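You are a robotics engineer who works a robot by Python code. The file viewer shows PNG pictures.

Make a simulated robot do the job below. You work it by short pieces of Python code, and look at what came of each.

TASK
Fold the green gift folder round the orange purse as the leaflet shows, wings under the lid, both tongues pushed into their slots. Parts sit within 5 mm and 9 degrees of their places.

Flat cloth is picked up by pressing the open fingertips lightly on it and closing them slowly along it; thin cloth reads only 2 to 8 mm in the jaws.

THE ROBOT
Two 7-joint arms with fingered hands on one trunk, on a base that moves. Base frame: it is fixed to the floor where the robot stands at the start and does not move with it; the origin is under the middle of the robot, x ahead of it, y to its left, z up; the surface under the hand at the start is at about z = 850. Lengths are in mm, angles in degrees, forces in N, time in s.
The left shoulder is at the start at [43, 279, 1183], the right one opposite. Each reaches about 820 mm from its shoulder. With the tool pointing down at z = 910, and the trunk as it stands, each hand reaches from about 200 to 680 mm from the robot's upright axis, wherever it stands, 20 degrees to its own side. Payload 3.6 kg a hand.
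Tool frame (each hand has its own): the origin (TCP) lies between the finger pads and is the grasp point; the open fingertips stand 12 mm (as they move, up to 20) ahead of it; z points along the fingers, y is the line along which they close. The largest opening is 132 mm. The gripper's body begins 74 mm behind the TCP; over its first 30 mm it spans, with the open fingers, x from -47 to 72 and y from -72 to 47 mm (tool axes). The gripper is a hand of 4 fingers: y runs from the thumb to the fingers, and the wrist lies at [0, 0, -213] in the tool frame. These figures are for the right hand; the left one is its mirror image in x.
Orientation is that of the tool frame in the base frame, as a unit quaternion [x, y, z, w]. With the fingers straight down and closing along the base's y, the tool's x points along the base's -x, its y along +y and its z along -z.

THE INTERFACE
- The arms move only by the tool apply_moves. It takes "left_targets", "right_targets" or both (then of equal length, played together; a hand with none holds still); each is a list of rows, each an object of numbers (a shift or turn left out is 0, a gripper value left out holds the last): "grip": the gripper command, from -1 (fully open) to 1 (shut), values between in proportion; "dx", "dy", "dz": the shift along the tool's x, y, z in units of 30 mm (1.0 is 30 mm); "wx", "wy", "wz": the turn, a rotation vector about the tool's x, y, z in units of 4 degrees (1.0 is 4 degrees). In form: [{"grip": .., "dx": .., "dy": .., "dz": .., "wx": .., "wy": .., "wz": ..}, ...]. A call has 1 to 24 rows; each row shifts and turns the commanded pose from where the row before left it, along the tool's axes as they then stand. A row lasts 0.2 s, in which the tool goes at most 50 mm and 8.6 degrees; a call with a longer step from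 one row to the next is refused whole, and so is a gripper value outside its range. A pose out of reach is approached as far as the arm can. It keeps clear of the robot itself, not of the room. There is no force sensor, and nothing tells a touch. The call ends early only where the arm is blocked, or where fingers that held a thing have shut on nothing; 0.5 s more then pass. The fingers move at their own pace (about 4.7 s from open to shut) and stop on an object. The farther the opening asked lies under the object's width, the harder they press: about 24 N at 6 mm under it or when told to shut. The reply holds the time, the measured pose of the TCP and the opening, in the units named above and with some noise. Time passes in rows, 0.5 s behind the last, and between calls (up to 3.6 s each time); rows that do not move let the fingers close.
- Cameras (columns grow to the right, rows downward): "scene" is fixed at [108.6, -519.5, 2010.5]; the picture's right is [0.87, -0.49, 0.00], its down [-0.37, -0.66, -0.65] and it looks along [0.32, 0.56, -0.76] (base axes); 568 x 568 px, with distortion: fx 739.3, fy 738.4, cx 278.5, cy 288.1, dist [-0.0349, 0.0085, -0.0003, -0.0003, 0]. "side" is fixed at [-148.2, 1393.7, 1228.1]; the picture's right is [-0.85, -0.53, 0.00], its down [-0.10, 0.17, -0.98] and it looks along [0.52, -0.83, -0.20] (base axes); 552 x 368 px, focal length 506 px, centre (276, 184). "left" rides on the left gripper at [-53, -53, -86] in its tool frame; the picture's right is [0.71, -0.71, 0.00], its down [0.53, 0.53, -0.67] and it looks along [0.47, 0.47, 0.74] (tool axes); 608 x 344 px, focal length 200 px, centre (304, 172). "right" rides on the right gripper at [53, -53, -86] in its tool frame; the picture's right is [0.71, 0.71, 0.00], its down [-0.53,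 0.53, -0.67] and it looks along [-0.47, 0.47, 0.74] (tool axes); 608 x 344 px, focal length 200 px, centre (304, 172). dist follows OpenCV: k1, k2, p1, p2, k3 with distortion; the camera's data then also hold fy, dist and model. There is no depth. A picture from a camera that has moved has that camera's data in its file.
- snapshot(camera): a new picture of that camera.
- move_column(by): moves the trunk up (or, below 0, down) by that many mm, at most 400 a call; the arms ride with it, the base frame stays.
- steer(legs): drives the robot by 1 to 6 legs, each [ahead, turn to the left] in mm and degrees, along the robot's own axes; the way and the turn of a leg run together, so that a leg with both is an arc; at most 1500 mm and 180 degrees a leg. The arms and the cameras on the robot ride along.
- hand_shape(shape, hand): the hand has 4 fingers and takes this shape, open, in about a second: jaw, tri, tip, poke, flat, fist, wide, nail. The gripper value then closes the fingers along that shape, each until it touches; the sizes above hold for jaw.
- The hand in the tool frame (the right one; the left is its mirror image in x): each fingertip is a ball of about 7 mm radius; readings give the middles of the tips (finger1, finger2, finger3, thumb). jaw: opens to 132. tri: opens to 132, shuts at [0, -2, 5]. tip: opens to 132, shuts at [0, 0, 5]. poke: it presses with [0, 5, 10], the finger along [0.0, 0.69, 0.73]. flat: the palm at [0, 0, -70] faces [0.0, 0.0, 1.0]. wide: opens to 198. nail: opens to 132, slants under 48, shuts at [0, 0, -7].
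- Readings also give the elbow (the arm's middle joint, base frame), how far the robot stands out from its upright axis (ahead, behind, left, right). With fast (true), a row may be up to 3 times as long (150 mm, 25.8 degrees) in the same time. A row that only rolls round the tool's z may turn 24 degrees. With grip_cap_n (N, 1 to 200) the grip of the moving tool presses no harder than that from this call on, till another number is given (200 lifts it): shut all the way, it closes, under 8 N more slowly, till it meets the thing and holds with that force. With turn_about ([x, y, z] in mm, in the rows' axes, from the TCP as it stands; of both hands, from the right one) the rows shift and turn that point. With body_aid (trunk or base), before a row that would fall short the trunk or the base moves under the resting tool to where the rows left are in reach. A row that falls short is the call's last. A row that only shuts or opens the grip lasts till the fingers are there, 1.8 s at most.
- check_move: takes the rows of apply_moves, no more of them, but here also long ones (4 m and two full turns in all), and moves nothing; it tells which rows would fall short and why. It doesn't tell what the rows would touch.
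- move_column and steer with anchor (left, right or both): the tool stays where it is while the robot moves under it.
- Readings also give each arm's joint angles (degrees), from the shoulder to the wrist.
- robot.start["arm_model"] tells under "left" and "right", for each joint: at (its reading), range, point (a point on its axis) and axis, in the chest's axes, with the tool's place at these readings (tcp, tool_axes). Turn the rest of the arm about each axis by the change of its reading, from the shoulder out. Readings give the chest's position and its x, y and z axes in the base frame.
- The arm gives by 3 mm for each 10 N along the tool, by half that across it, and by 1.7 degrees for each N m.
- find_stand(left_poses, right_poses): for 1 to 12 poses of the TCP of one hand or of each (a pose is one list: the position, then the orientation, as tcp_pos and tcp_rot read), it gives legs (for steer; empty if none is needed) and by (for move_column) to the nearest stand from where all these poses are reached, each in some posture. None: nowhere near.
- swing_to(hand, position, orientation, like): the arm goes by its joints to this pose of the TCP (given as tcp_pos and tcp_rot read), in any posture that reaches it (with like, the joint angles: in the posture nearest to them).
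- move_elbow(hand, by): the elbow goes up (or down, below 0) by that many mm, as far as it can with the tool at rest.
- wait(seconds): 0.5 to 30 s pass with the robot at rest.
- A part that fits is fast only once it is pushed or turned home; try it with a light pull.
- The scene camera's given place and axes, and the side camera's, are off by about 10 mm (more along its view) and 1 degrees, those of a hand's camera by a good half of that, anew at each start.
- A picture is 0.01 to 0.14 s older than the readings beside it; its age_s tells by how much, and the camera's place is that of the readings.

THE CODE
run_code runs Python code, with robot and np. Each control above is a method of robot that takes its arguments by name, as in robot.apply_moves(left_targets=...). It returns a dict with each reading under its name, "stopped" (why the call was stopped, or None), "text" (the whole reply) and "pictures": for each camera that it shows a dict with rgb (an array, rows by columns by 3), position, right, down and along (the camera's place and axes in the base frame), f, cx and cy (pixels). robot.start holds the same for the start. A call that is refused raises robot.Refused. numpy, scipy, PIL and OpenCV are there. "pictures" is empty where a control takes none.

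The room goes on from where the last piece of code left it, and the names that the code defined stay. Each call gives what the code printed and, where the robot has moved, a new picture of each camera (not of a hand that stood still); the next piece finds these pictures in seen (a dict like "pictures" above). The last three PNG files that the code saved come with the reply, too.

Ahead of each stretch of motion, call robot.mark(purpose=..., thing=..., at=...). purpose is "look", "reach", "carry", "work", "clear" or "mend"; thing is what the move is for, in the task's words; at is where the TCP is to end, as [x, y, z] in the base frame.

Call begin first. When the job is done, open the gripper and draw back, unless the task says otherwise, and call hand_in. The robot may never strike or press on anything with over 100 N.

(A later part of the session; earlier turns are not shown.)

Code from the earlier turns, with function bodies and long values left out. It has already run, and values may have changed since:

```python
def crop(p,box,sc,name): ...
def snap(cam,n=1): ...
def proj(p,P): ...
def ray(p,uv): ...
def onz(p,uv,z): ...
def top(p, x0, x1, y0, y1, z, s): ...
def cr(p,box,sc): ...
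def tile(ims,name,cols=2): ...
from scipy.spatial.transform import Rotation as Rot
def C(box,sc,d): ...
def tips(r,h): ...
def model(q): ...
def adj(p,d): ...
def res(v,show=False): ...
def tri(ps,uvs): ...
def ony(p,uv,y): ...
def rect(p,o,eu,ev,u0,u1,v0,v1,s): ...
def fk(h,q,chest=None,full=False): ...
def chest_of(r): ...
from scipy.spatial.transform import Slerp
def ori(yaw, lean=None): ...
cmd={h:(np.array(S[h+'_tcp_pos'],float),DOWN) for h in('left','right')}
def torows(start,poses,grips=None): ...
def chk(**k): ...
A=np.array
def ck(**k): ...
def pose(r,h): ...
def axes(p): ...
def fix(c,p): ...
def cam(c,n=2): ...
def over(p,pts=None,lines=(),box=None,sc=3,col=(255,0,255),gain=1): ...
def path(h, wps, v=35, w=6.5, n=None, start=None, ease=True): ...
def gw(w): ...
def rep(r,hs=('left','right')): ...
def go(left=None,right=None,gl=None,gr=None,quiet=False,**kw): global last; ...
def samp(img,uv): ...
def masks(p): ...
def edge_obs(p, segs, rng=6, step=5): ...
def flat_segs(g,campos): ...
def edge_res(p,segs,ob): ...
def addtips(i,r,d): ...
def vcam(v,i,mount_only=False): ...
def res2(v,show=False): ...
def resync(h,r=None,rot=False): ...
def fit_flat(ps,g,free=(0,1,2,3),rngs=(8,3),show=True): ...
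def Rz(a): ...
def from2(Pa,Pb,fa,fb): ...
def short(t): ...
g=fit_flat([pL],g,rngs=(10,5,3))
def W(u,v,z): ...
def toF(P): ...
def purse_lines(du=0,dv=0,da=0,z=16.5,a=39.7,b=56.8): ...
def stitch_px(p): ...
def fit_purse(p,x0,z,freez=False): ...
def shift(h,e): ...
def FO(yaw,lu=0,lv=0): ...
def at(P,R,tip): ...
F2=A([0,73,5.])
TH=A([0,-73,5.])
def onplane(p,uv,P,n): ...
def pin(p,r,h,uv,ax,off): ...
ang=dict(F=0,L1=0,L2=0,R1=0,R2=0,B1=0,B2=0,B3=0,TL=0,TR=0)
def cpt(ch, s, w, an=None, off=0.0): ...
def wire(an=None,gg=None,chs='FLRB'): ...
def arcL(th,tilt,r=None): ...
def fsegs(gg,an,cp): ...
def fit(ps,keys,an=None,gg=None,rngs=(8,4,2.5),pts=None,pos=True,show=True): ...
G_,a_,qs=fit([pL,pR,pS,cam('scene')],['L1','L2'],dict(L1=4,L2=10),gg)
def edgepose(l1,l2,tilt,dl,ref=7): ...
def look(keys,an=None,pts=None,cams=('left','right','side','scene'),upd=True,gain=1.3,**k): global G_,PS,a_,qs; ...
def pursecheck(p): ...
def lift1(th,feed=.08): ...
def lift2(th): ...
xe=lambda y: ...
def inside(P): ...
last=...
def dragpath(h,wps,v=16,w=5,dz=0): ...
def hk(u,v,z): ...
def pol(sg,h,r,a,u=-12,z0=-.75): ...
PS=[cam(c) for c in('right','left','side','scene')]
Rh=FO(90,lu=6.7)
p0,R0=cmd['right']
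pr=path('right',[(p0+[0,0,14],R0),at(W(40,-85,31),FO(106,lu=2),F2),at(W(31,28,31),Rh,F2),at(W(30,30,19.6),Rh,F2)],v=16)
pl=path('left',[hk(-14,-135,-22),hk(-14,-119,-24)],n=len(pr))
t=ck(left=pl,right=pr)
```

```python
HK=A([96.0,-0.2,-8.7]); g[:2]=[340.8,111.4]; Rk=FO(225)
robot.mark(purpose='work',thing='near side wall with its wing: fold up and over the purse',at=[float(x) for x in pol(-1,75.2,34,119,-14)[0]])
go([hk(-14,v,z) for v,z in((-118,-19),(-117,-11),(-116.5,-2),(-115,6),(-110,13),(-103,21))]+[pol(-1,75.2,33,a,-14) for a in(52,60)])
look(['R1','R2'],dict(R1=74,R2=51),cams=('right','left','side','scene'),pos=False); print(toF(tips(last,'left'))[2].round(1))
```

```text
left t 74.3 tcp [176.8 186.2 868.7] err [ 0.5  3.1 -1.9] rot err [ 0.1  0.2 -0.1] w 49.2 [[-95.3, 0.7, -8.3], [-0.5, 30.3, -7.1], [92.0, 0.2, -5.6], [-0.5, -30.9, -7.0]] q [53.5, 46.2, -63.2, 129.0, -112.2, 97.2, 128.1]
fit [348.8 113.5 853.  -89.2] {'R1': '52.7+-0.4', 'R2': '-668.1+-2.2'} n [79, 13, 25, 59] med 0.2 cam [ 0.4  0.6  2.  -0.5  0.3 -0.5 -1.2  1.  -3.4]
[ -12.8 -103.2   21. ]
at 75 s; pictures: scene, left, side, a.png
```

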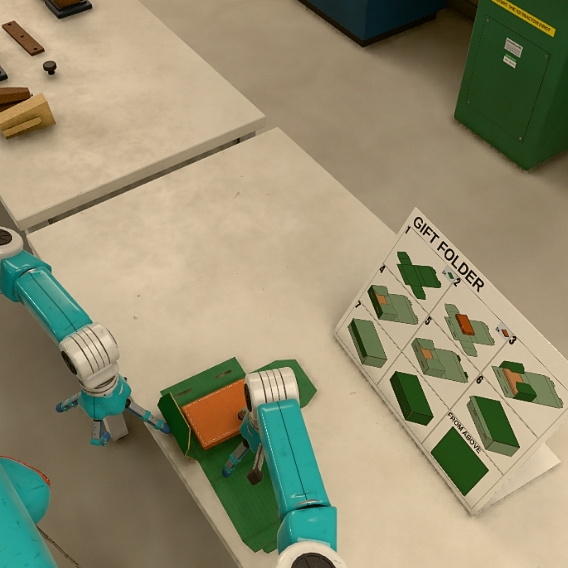

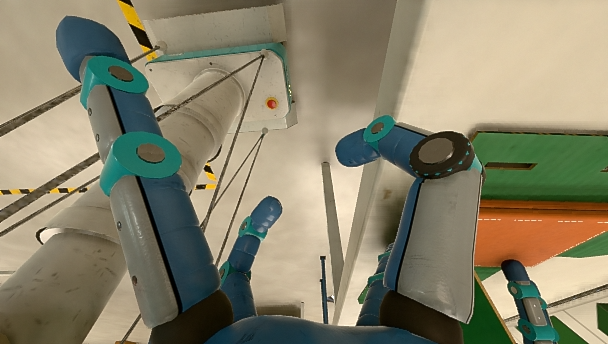

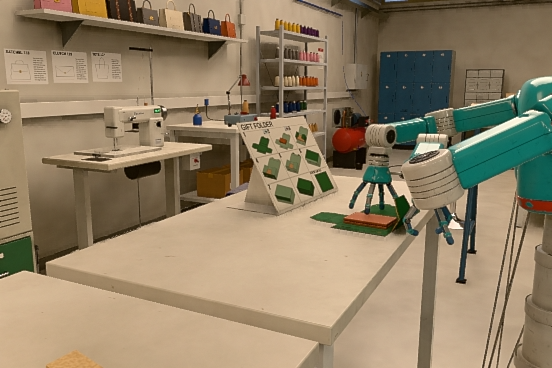

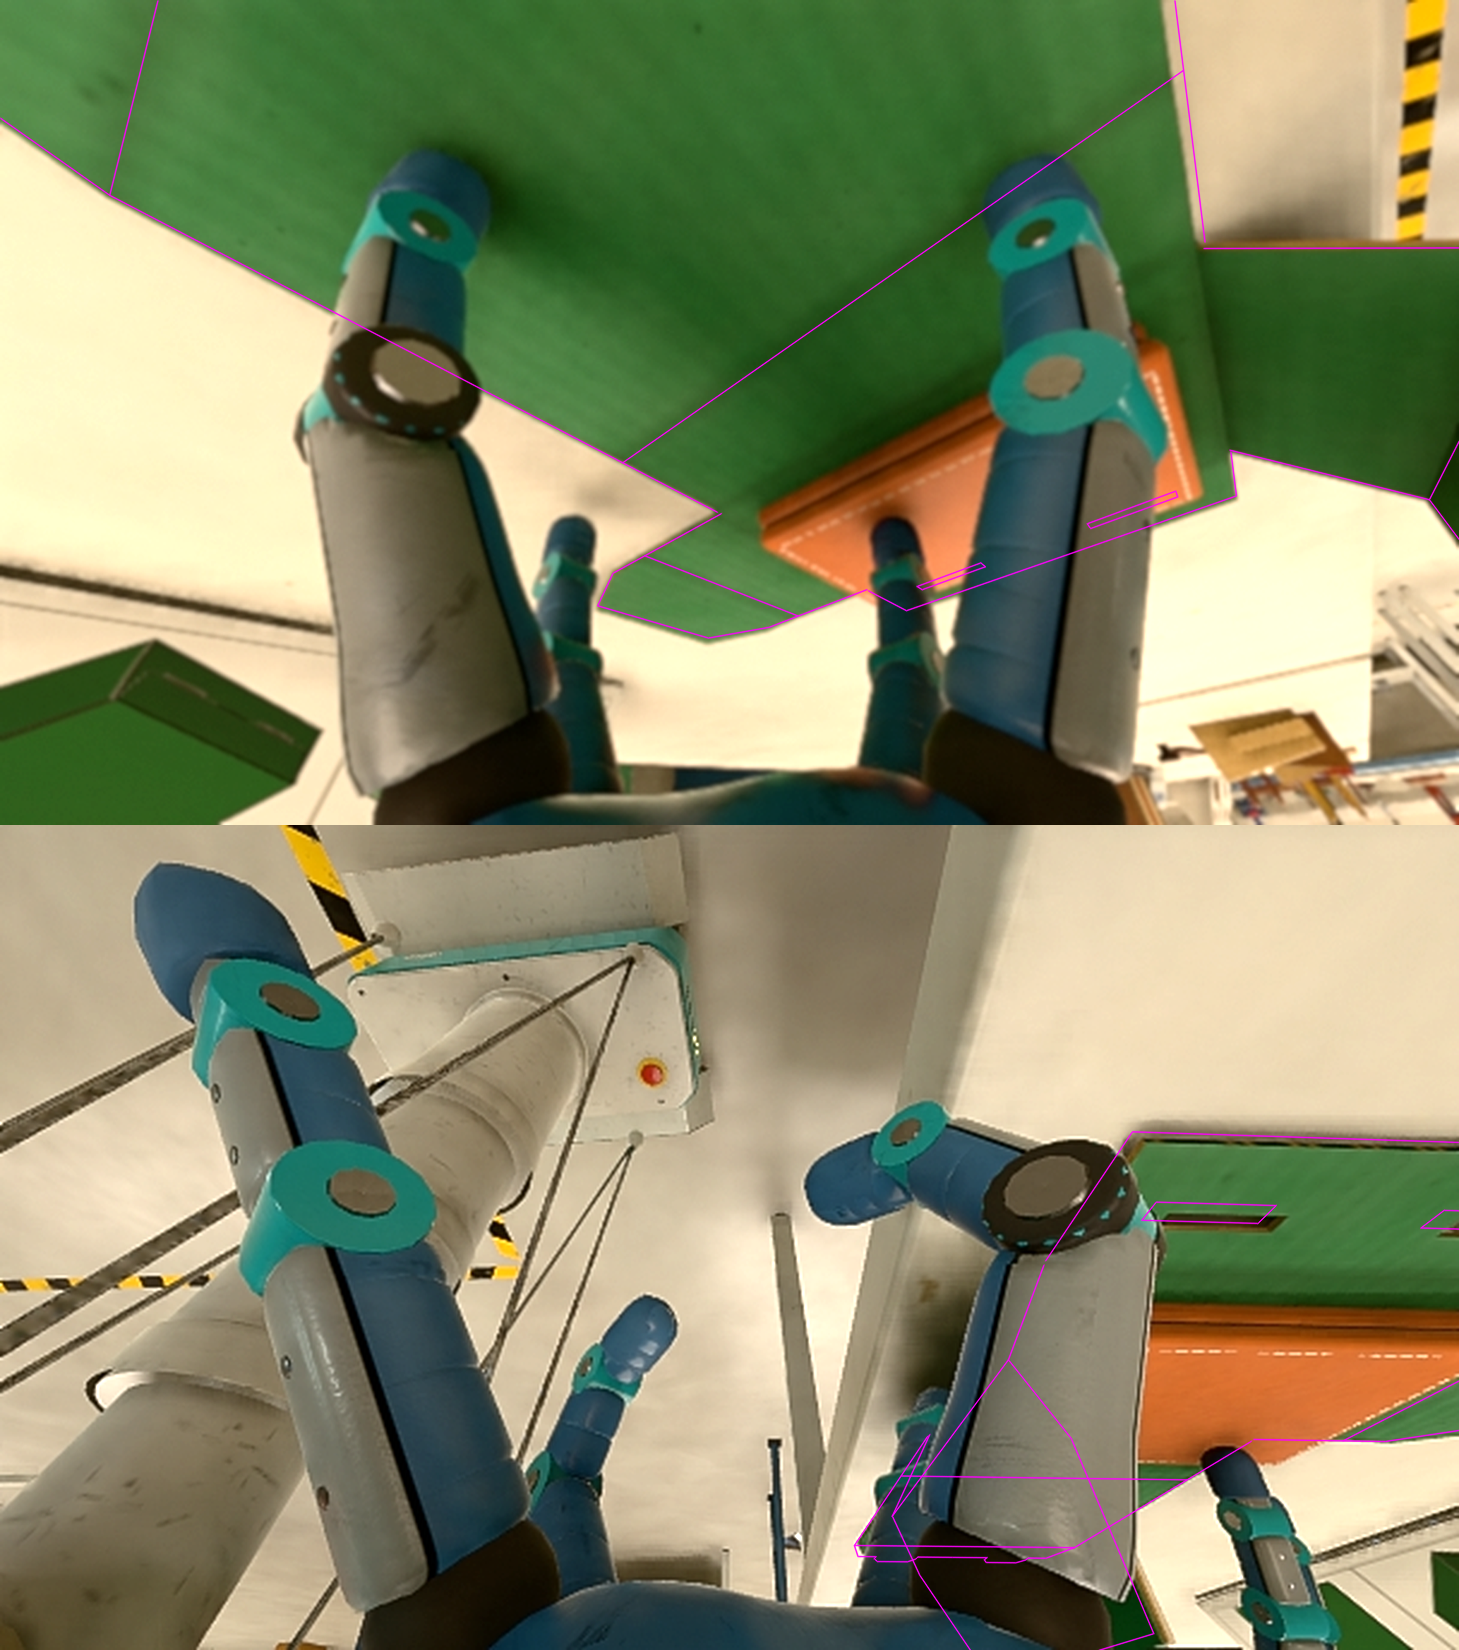

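```python
ang['R2']=51; g[2]=851.3
G_,a_,qs=fit([PS[3],PS[2]],['R1'],dict(R1=55)); g[:4]=G_; ang.update(a_)
pursecheck(qs[0]); rep(last)
tile([over(qs[1],lines=wire(),box=(300,180,450,250),sc=9),over(qs[0],lines=wire()+purse_lines(),box=(140,345,330,500),sc=6)],'b.png',1)
```

```text
fit [349.6 111.7 857.7 -89.1] {'R1': '53.7+-1.1'} n [59, 26] med 0.09 cam [-0.4  0.   4.6]
purse [351.44 108.59 -89.52] 58 0.38
purse offset [3.1 1.8] -0.4
left t 74.3 tcp [176.8 186.2 868.7] err [ 0.5  3.1 -1.9] rot err [ 0.1  0.2 -0.1] w 49.2 [[-95.3, 0.7, -8.3], [-0.5, 30.3, -7.1], [92.0, 0.2, -5.6], [-0.5, -30.9, -7.0]] q [53.5, 46.2, -63.2, 129.0, -112.2, 97.2, 128.1]
right t 74.3 tcp [379.    9.7 870.9] err [ 3.1 -0.4  3.6] rot err [ 0.1 -0.3  0. ] w 130.2 [[72.3, 0.3, 5.0], [-0.5, 72.4, 5.4], [-72.2, -0.4, 4.8], [0.3, -73.1, 4.3]] q [73.3, 24.3, -69.7, 78.0, 77.3, -80.8, -19.5]
at 75 s; pictures: b.png
```

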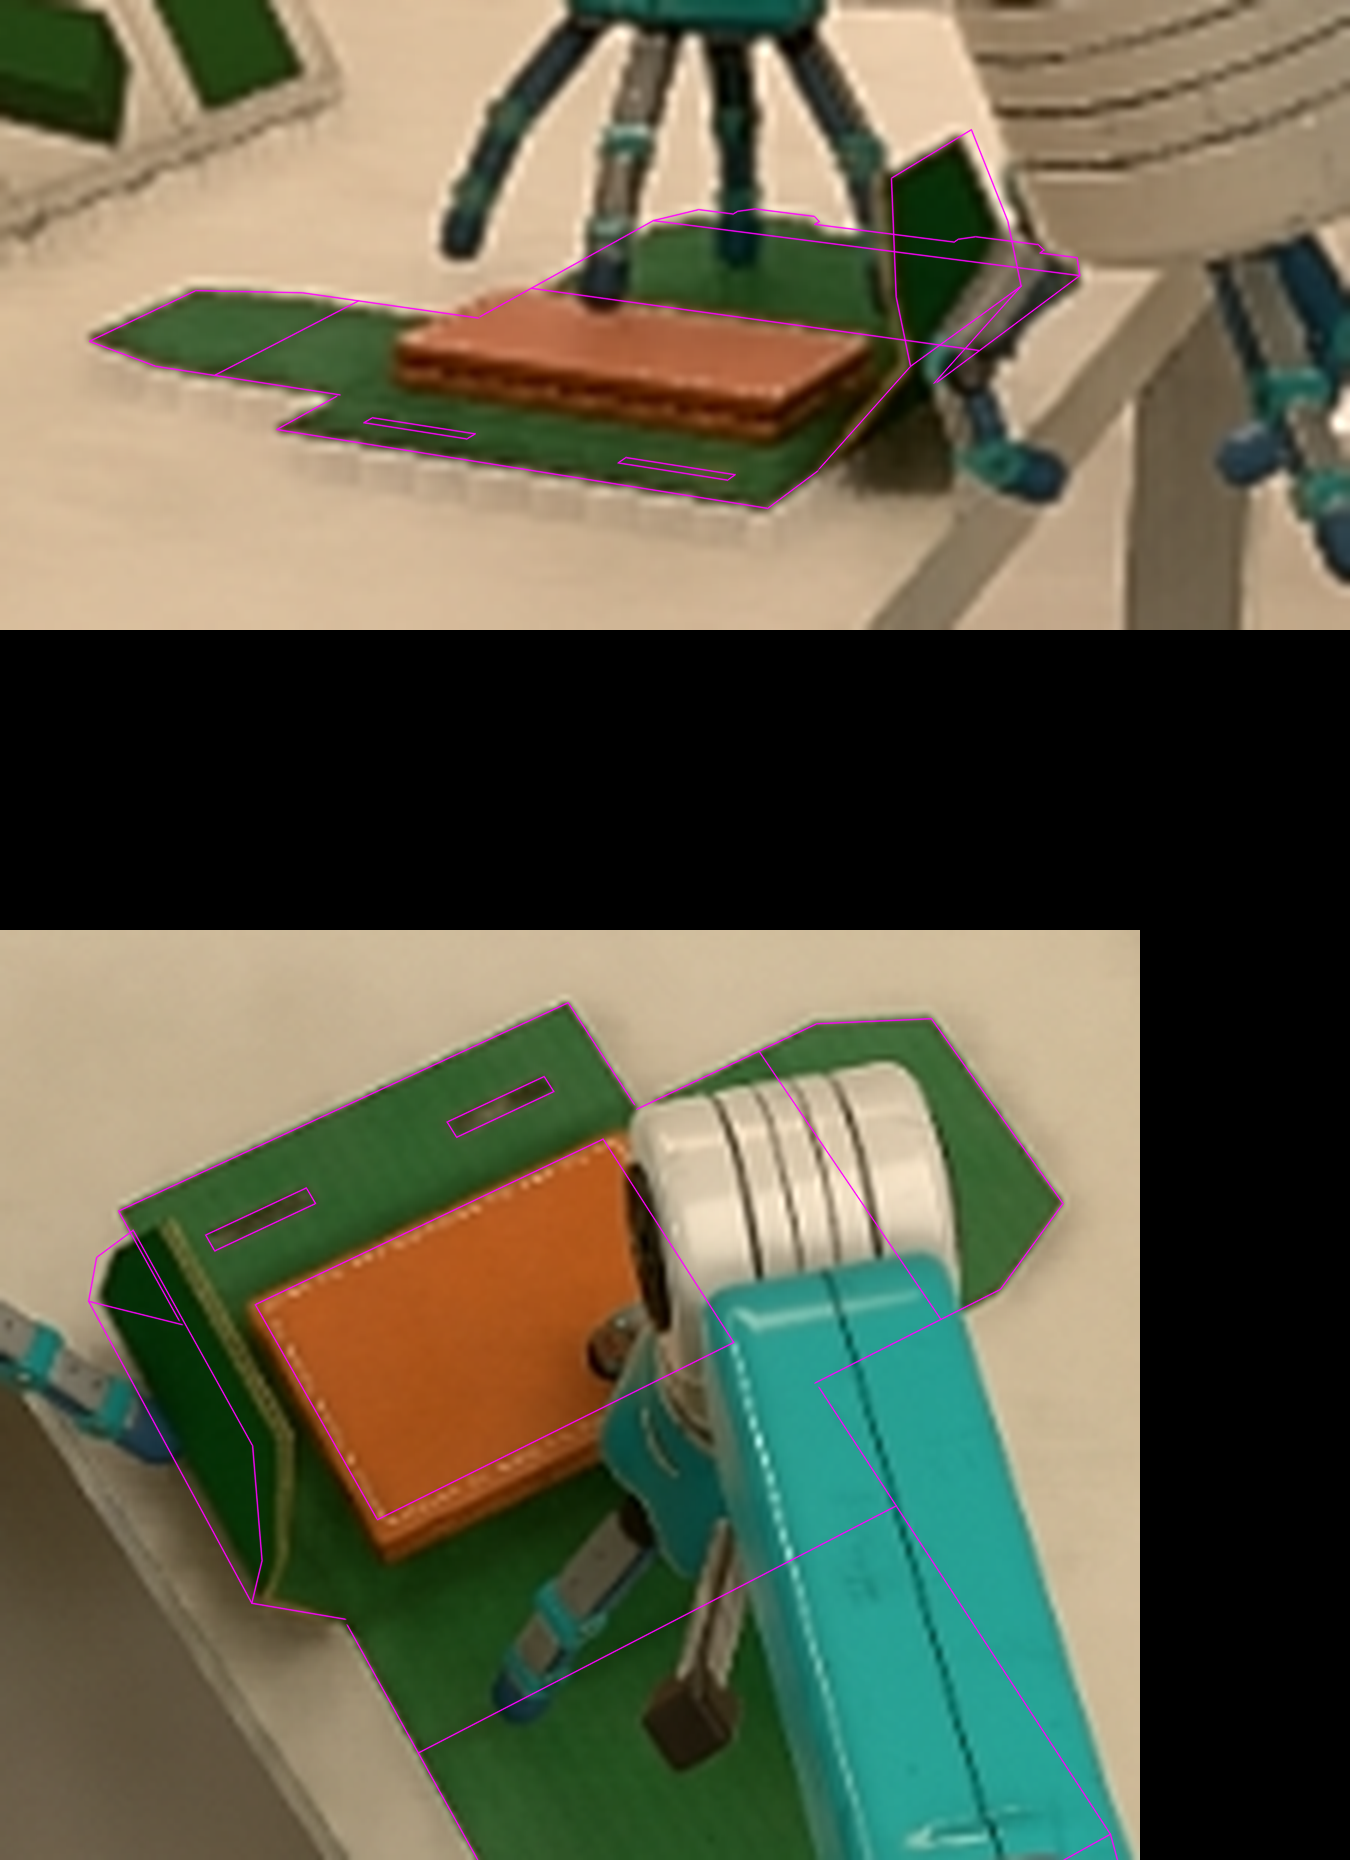

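```python
g[:4]=[349.2,112.8,851.3,-89.1]
p0,R0=cmd['right']; a0=p0+R0.apply(F2)
Rh2=Rot.from_rotvec(np.radians(-1.0)*Rz(-86.5).apply([0,1,0]))*R0
pr=[at(a0+[0,0,-2],Slerp([0,1],Rot.concatenate([R0,Rh2]))(.5),F2),at(a0+[0,0,-4],Rh2,F2)]
print((pr[-1][0]+Rh2.apply(TH))-(p0+R0.apply(TH)))
HK=A([92.5,0,-6.])
pl=[cmd['left']]*2+[pol(-1,75.2,r,a,u) for r,a,u in((35.5,46,-12),(35,57,-10),(34.5,69,-8),(34,81,-6),(33.5,93,-5),(33,103,-5))]
go(pl,pr)
def views(boxS=(300,180,450,250),boxC=(140,345,330,500),chs='FLRB'):
    Q=dict(zip(CAMS,qs)); s=1400/(boxS[2]-boxS[0]); tile([over(Q['side'],lines=wire(chs=chs),box=boxS,sc=s),over(Q['scene'],lines=wire(chs=chs)+purse_lines(),box=boxC,sc=min(800/(boxC[3]-boxC[1]),1400/(boxC[2]-boxC[0])))],'b.png',1)
CAMS=('right','left','side','scene')
look(['R1'],dict(R1=115,R2=51),cams=CAMS); print(toF(tips(last,'left'))[2].round(1)); views()
```

```text
[ 0.01680046 -0.27468508 -1.46675585]
left t 77.8 tcp [212.  179.3 875.4] err [-0.   1.3 -1.3] rot err [-0.  -0.  -0.3] w 49.2 [[-95.3, 0.7, -8.3], [-0.5, 30.3, -7.1], [101.0, -0.4, -14.0], [-0.5, -30.9, -7.0]] q [56.4, 43.9, -62.0, 121.8, -110.4, 96.8, 123.8]
right t 77.8 tcp [379.6  10.7 870.2] err [3.7 0.6 5.6] rot err [ 0.3 -0.3 -0.1] w 131.6 [[72.3, 0.3, 5.0], [-0.5, 72.4, 5.4], [-72.2, -0.4, 4.8], [0.3, -73.1, 4.3]] q [74.3, 23.9, -71.0, 77.2, 78.2, -80.5, -19.4]
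fit [350.8 112.8 850.9 -89.2] {'R1': '119.5+-0.2'} n [85, 53, 31, 59] med 0.16 cam [-0.5  0.2  0.4  0.3  0.  -0.2  0.2 -0.1 -2.7]
[ -0.5 -63.2  38.5]
at 78 s; pictures: scene, left, side, a.png, b.png
```

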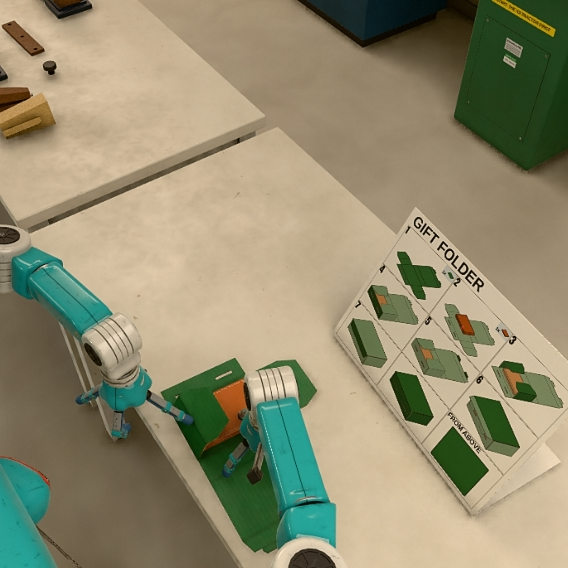

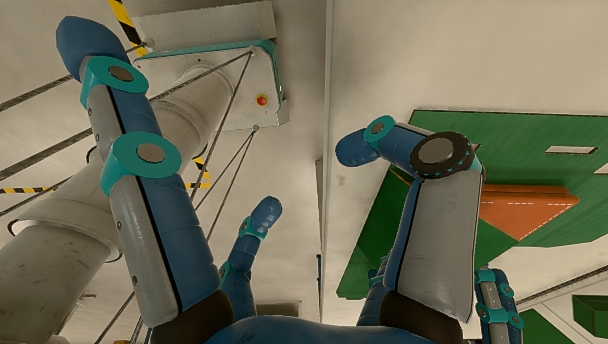

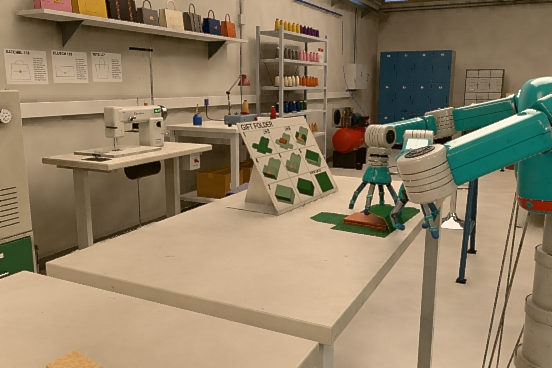

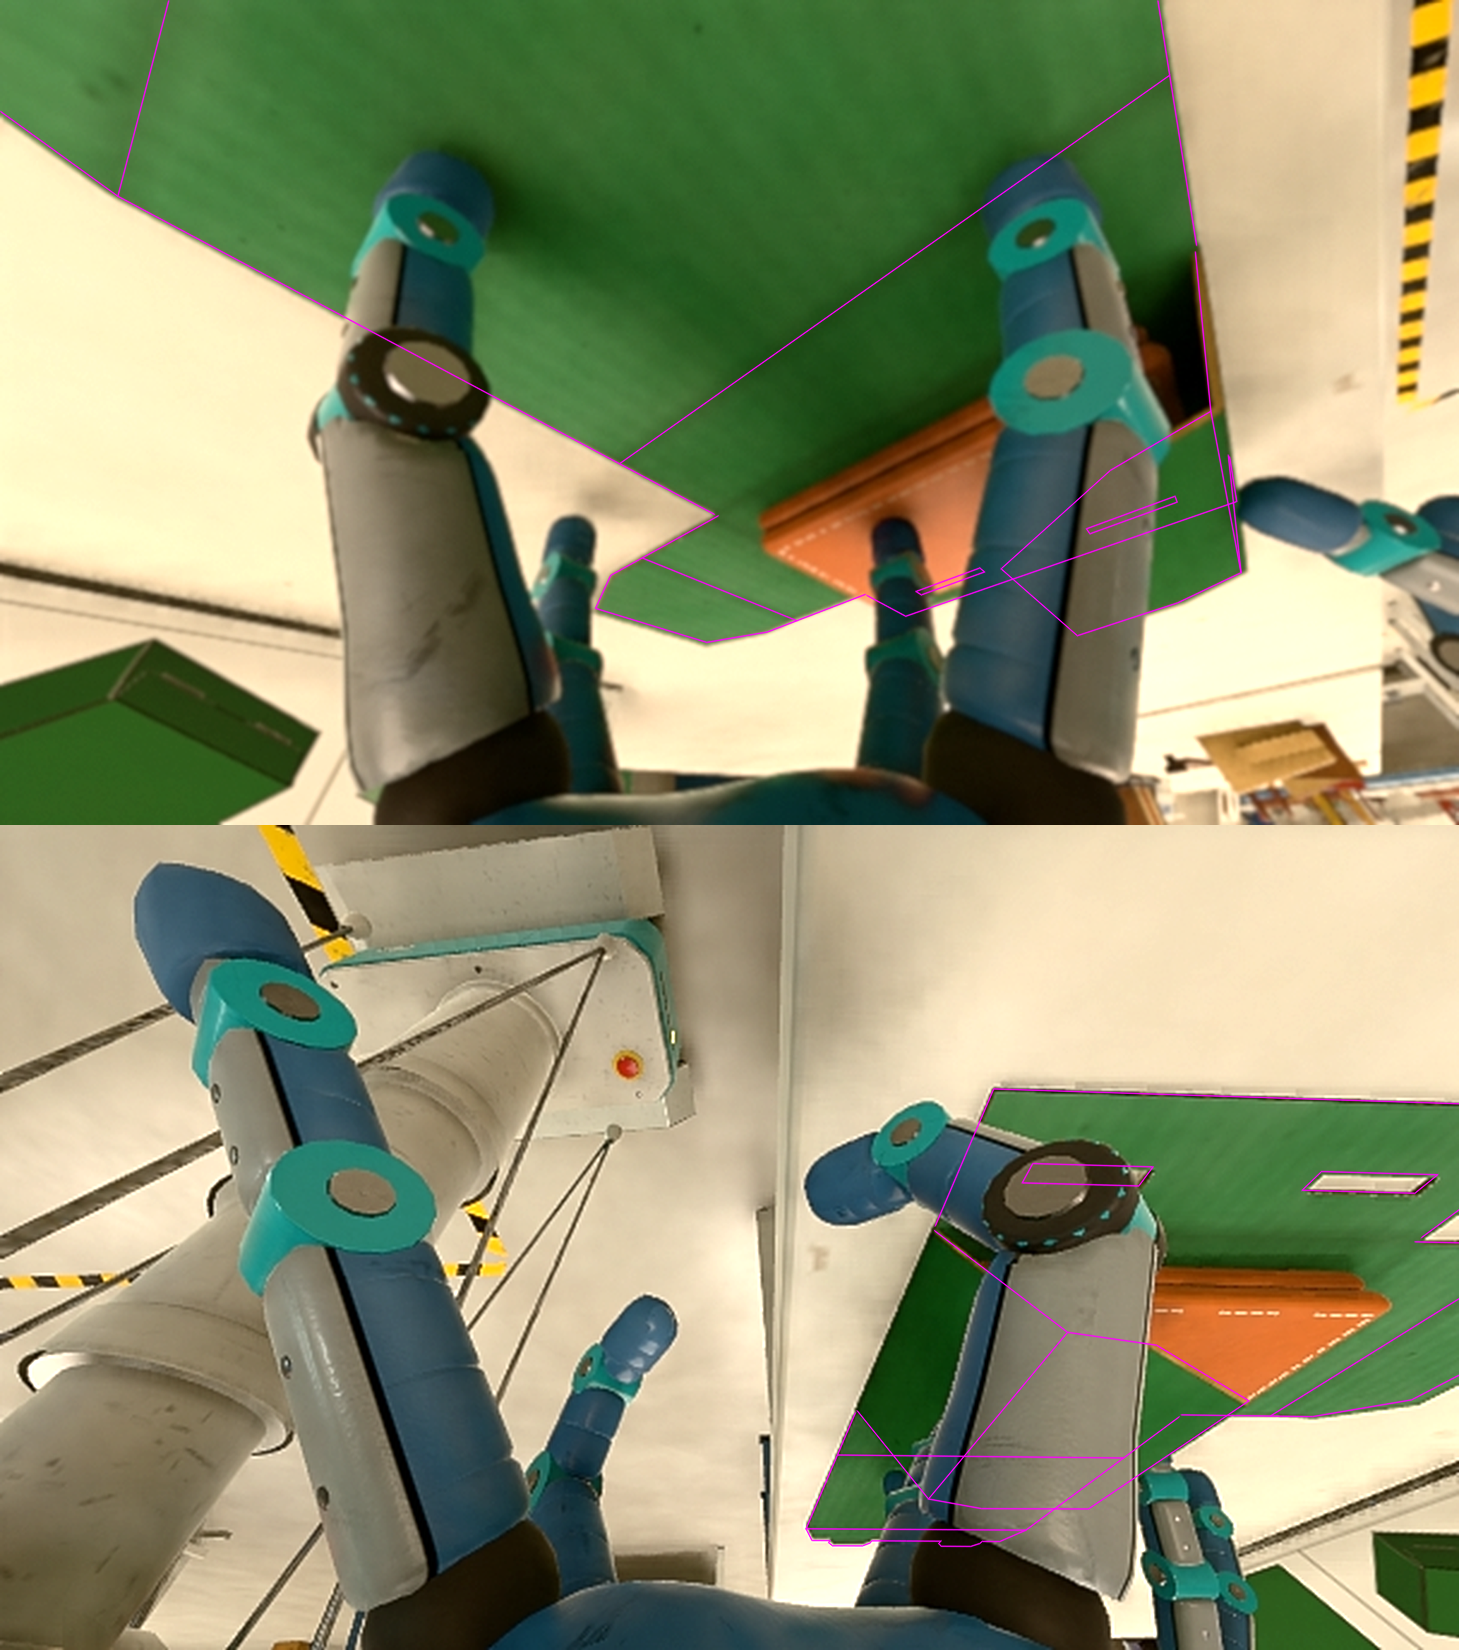

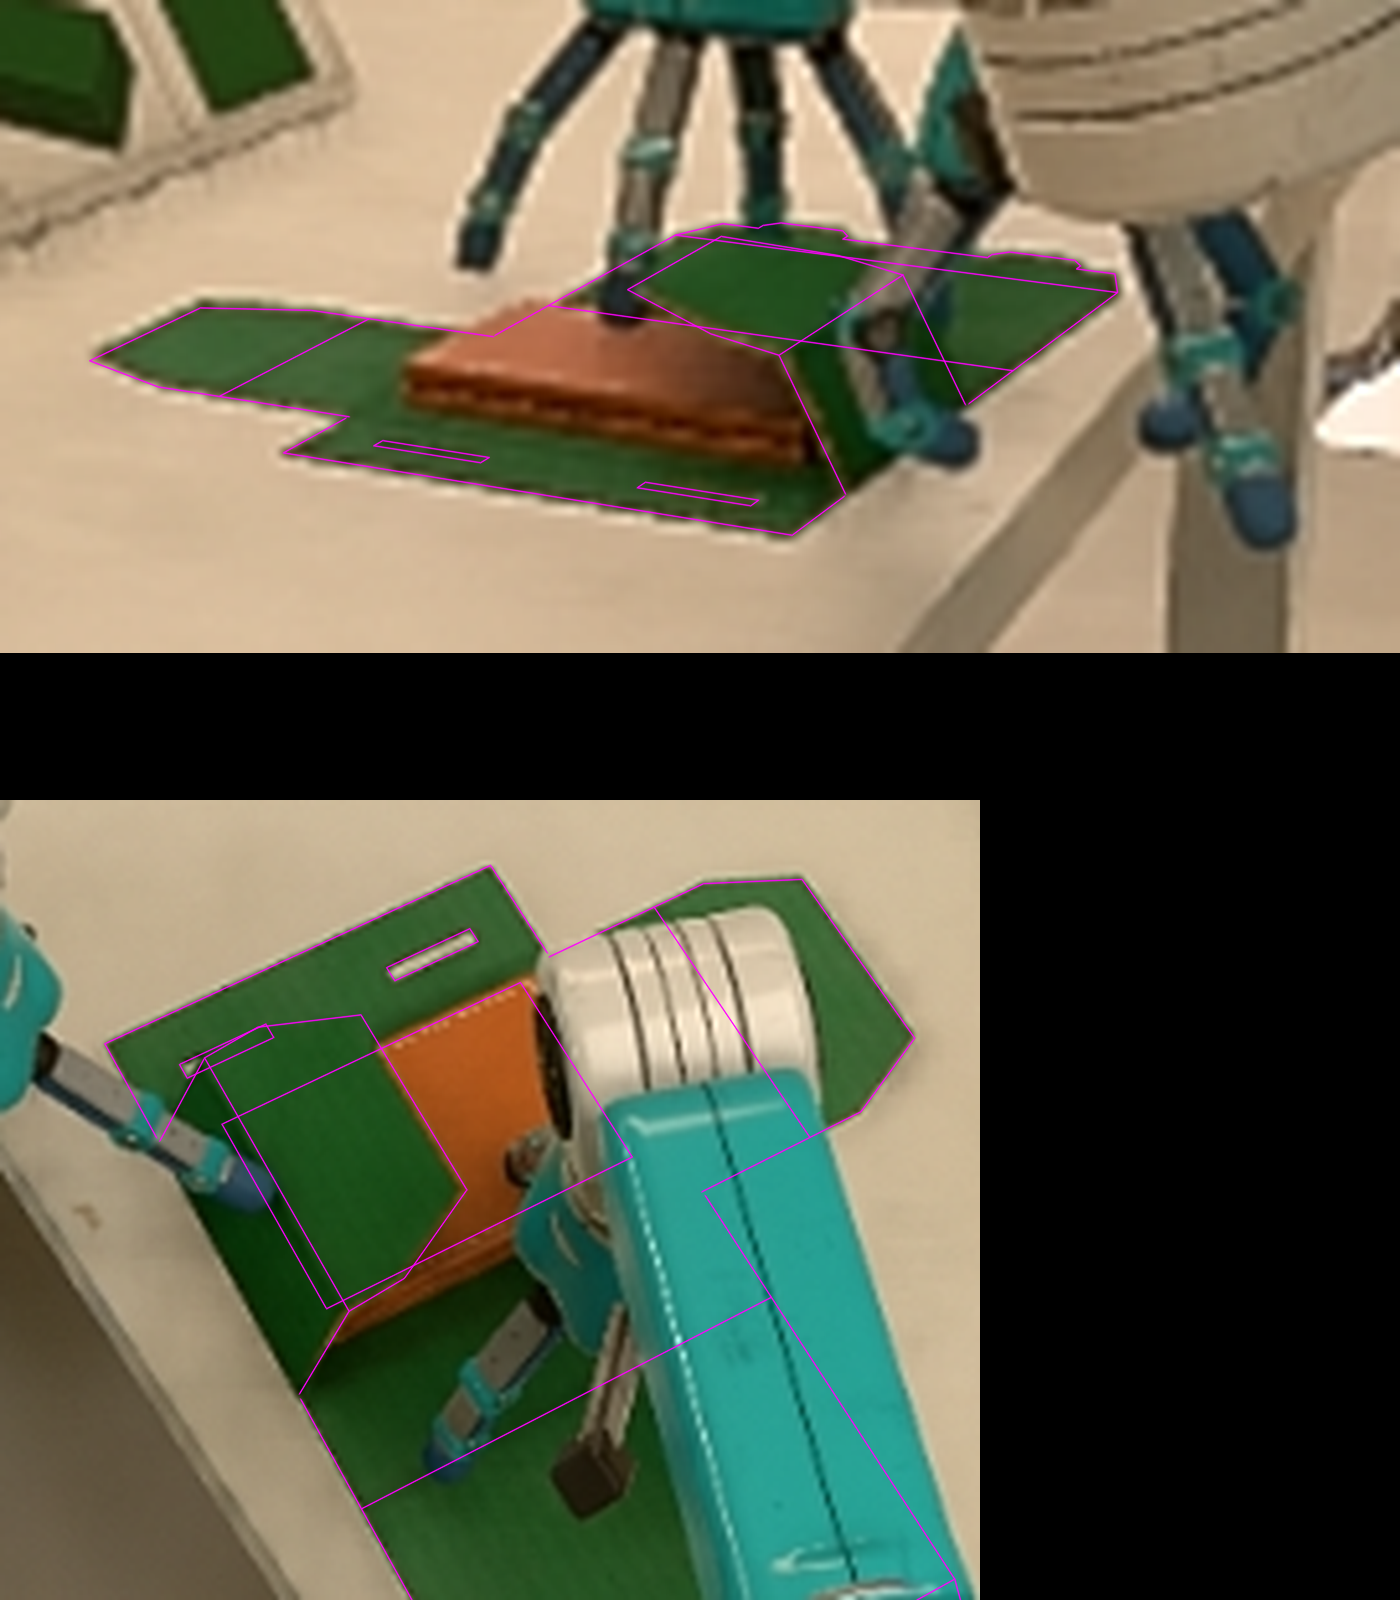

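```python
def dF(u,v,z): return Rz(g[3]).apply([u,v,z])
p0,R0=cmd['left']
go(path('left',[(p0+dF(0,6,-11),R0)],n=4))
look(['R1','R2'],dict(R1=133,R2=51),cams=CAMS); print(toF(tips(last,'left'))[2].round(1)); pursecheck(qs[1])
```

```text
left t 79.2 tcp [217.9 179.5 865.6] err [-0.1  1.5 -0.1] rot err [-0.3 -0.4 -0.1] w 49.2 [[-95.3, 0.7, -8.3], [-0.5, 30.3, -7.1], [101.8, -0.5, -15.4], [-0.5, -30.9, -7.0]] q [55.7, 43.6, -62.6, 120.2, -111.9, 95.4, 122.5]
fit [351.  112.7 851.  -89.2] {'R1': '132.6+-0.3', 'R2': '55.6+-2.3'} n [81, 45, 26, 57] med 0.17 cam [ 0.6  1.  -0.4  0.5  0.1 -0.   0.2 -0.5 -2.2]
[ -0.4 -56.7  30.9]
purse [349.84 113.6  -89.48] 72 0.21
purse offset [-0.9 -1.2] -0.2
at 79 s; pictures: scene, left, side, a.png
```

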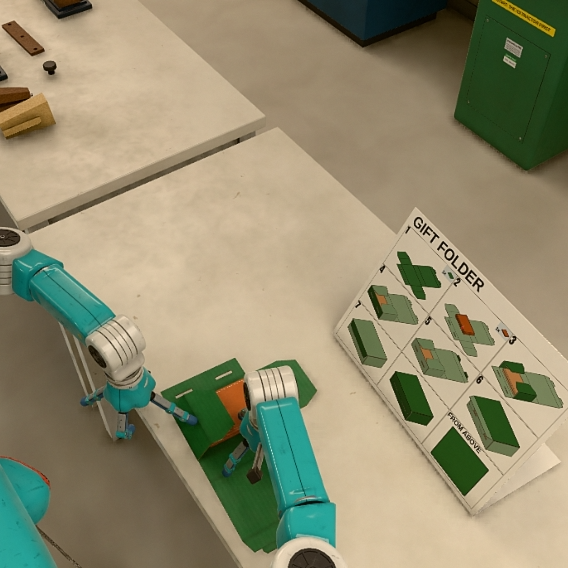

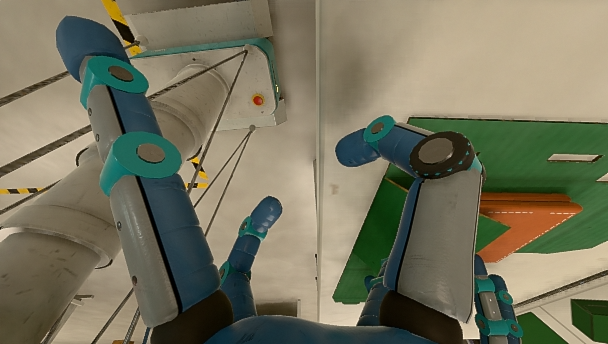

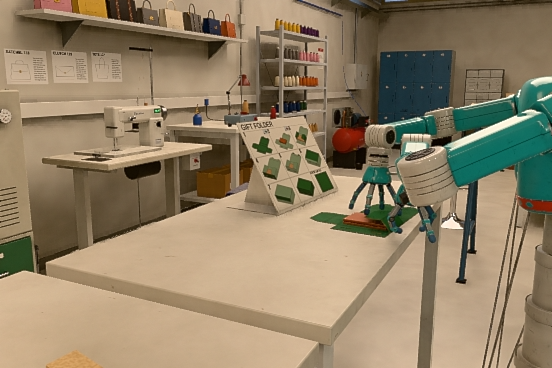

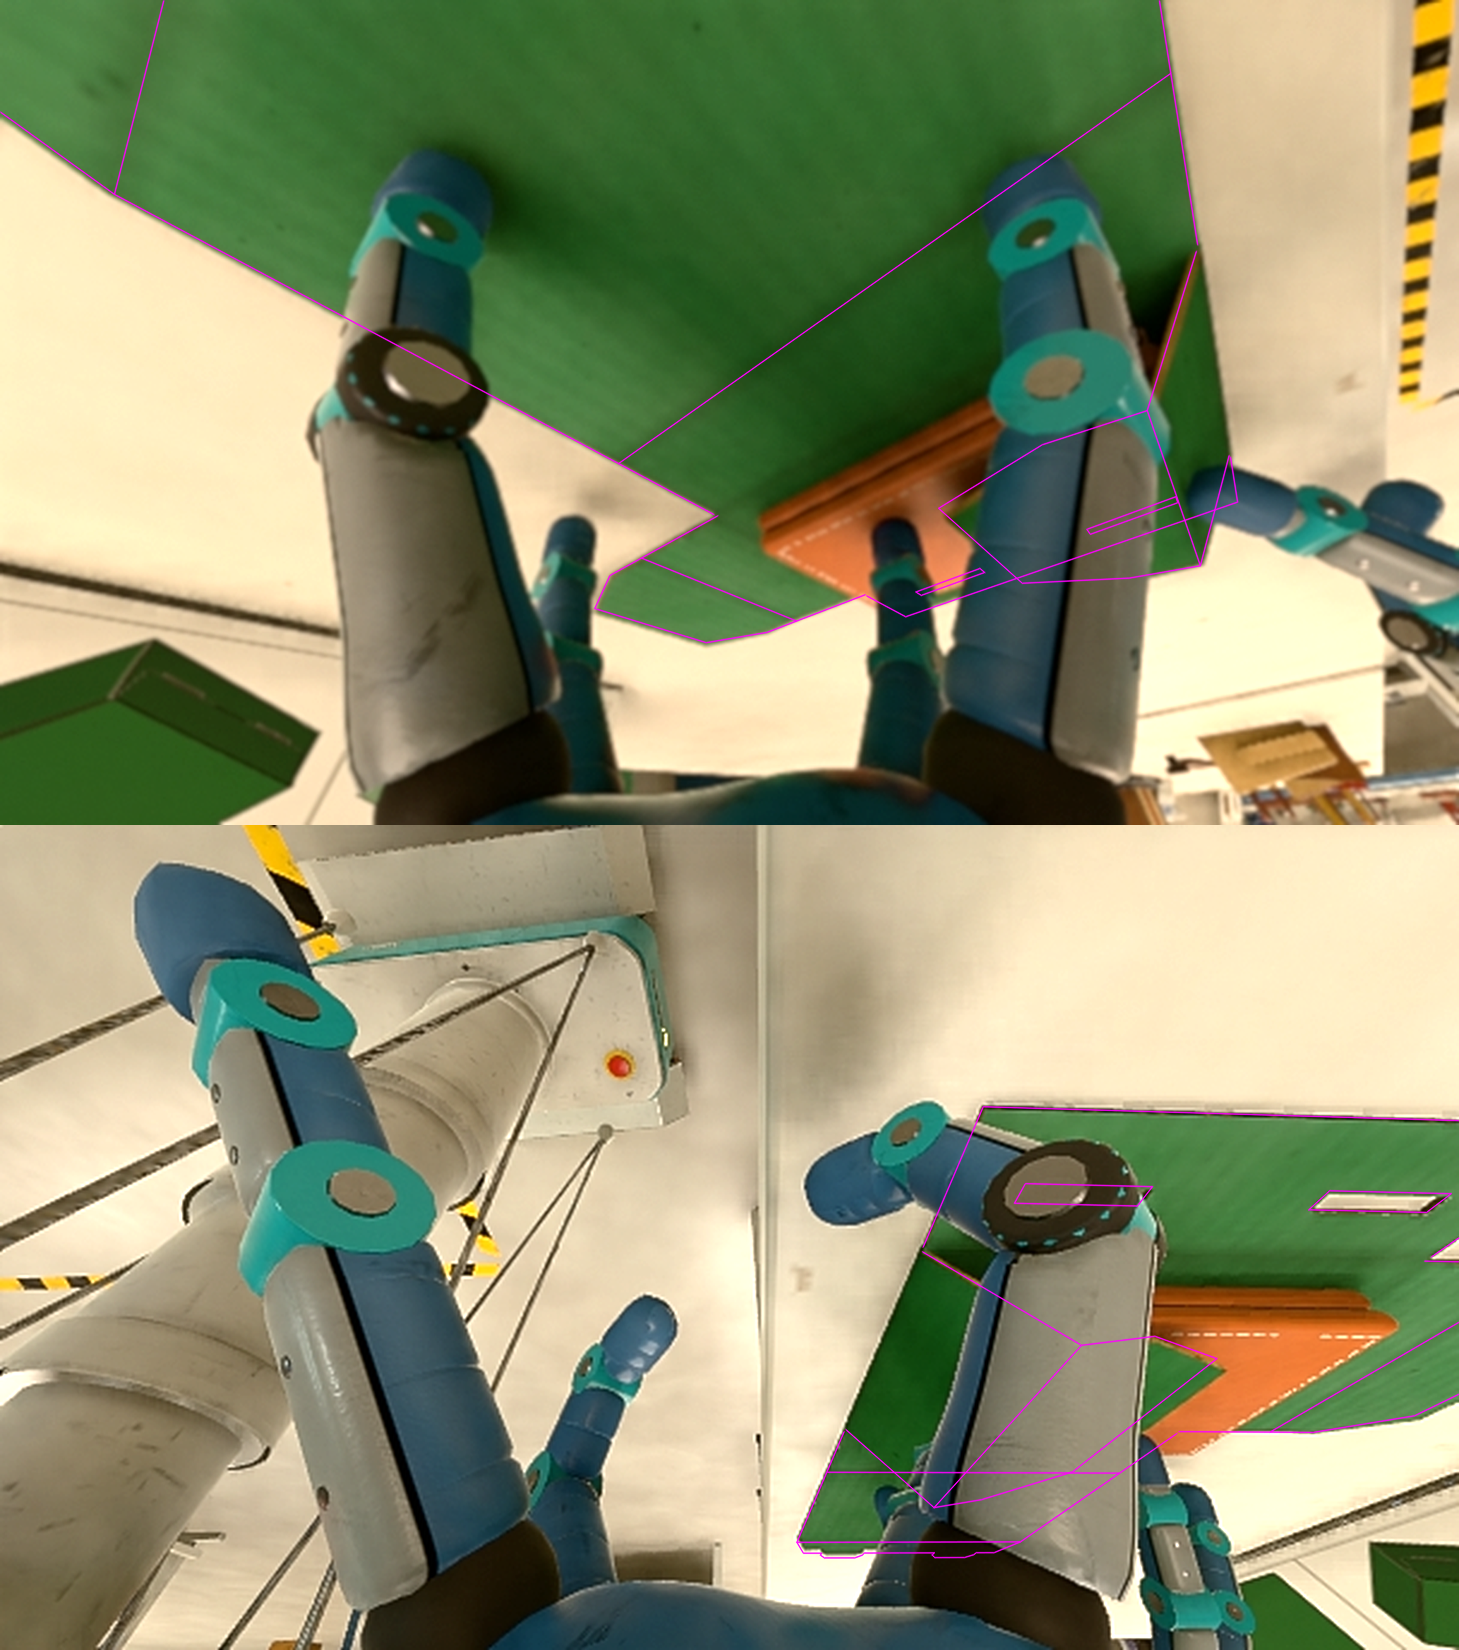

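```python
last=robot.wait(seconds=2); rep(last,['left'])
HK=A([96,0,-8.5])
go(path('left',[pol(-1,75.2,33,100,-5),pol(-1,75.2,35,70,-8),pol(-1,75.2,42,38,-12)],v=8))
look(['R1','R2'],dict(R1=72,R2=51),cams=CAMS,rngs=(16,8,4,2.5)); print(toF(tips(last,'left'))[2].round(1)); views()
```

```text
left t 81.2 tcp [218.4 178.7 866.3] err [0.4 0.7 0.6] rot err [-0.4 -0.6 -0.1] w 49.2 [[-95.3, 0.7, -8.3], [-0.5, 30.3, -7.1], [101.1, -0.2, -15.3], [-0.5, -30.9, -7.0]] q [55.7, 43.6, -62.5, 120.2, -112.0, 95.2, 122.4]
left t 83.4 tcp [170.6 187.9 866. ] err [-0.   1.1 -1.6] rot err [ 0.1  0.1 -0. ] w 49.2 [[-95.3, 0.7, -8.3], [-0.5, 30.3, -7.1], [95.9, -0.2, -9.1], [-0.5, -30.9, -7.0]] q [52.4, 47.0, -63.2, 130.3, -113.1, 97.0, 128.3]
fit [350.7 112.3 850.7 -89.1] {'R1': '72.1+-0.4', 'R2': '53.3+-0.6'} n [97, 18, 30, 58] med 0.15 cam [-9.8 -0.8  0.5  0.2  0.1 -0.1  0.3 -0.1 -3.7]
[ -13.9 -107.9   24.1]
at 83 s; pictures: scene, left, side, a.png, b.png
```

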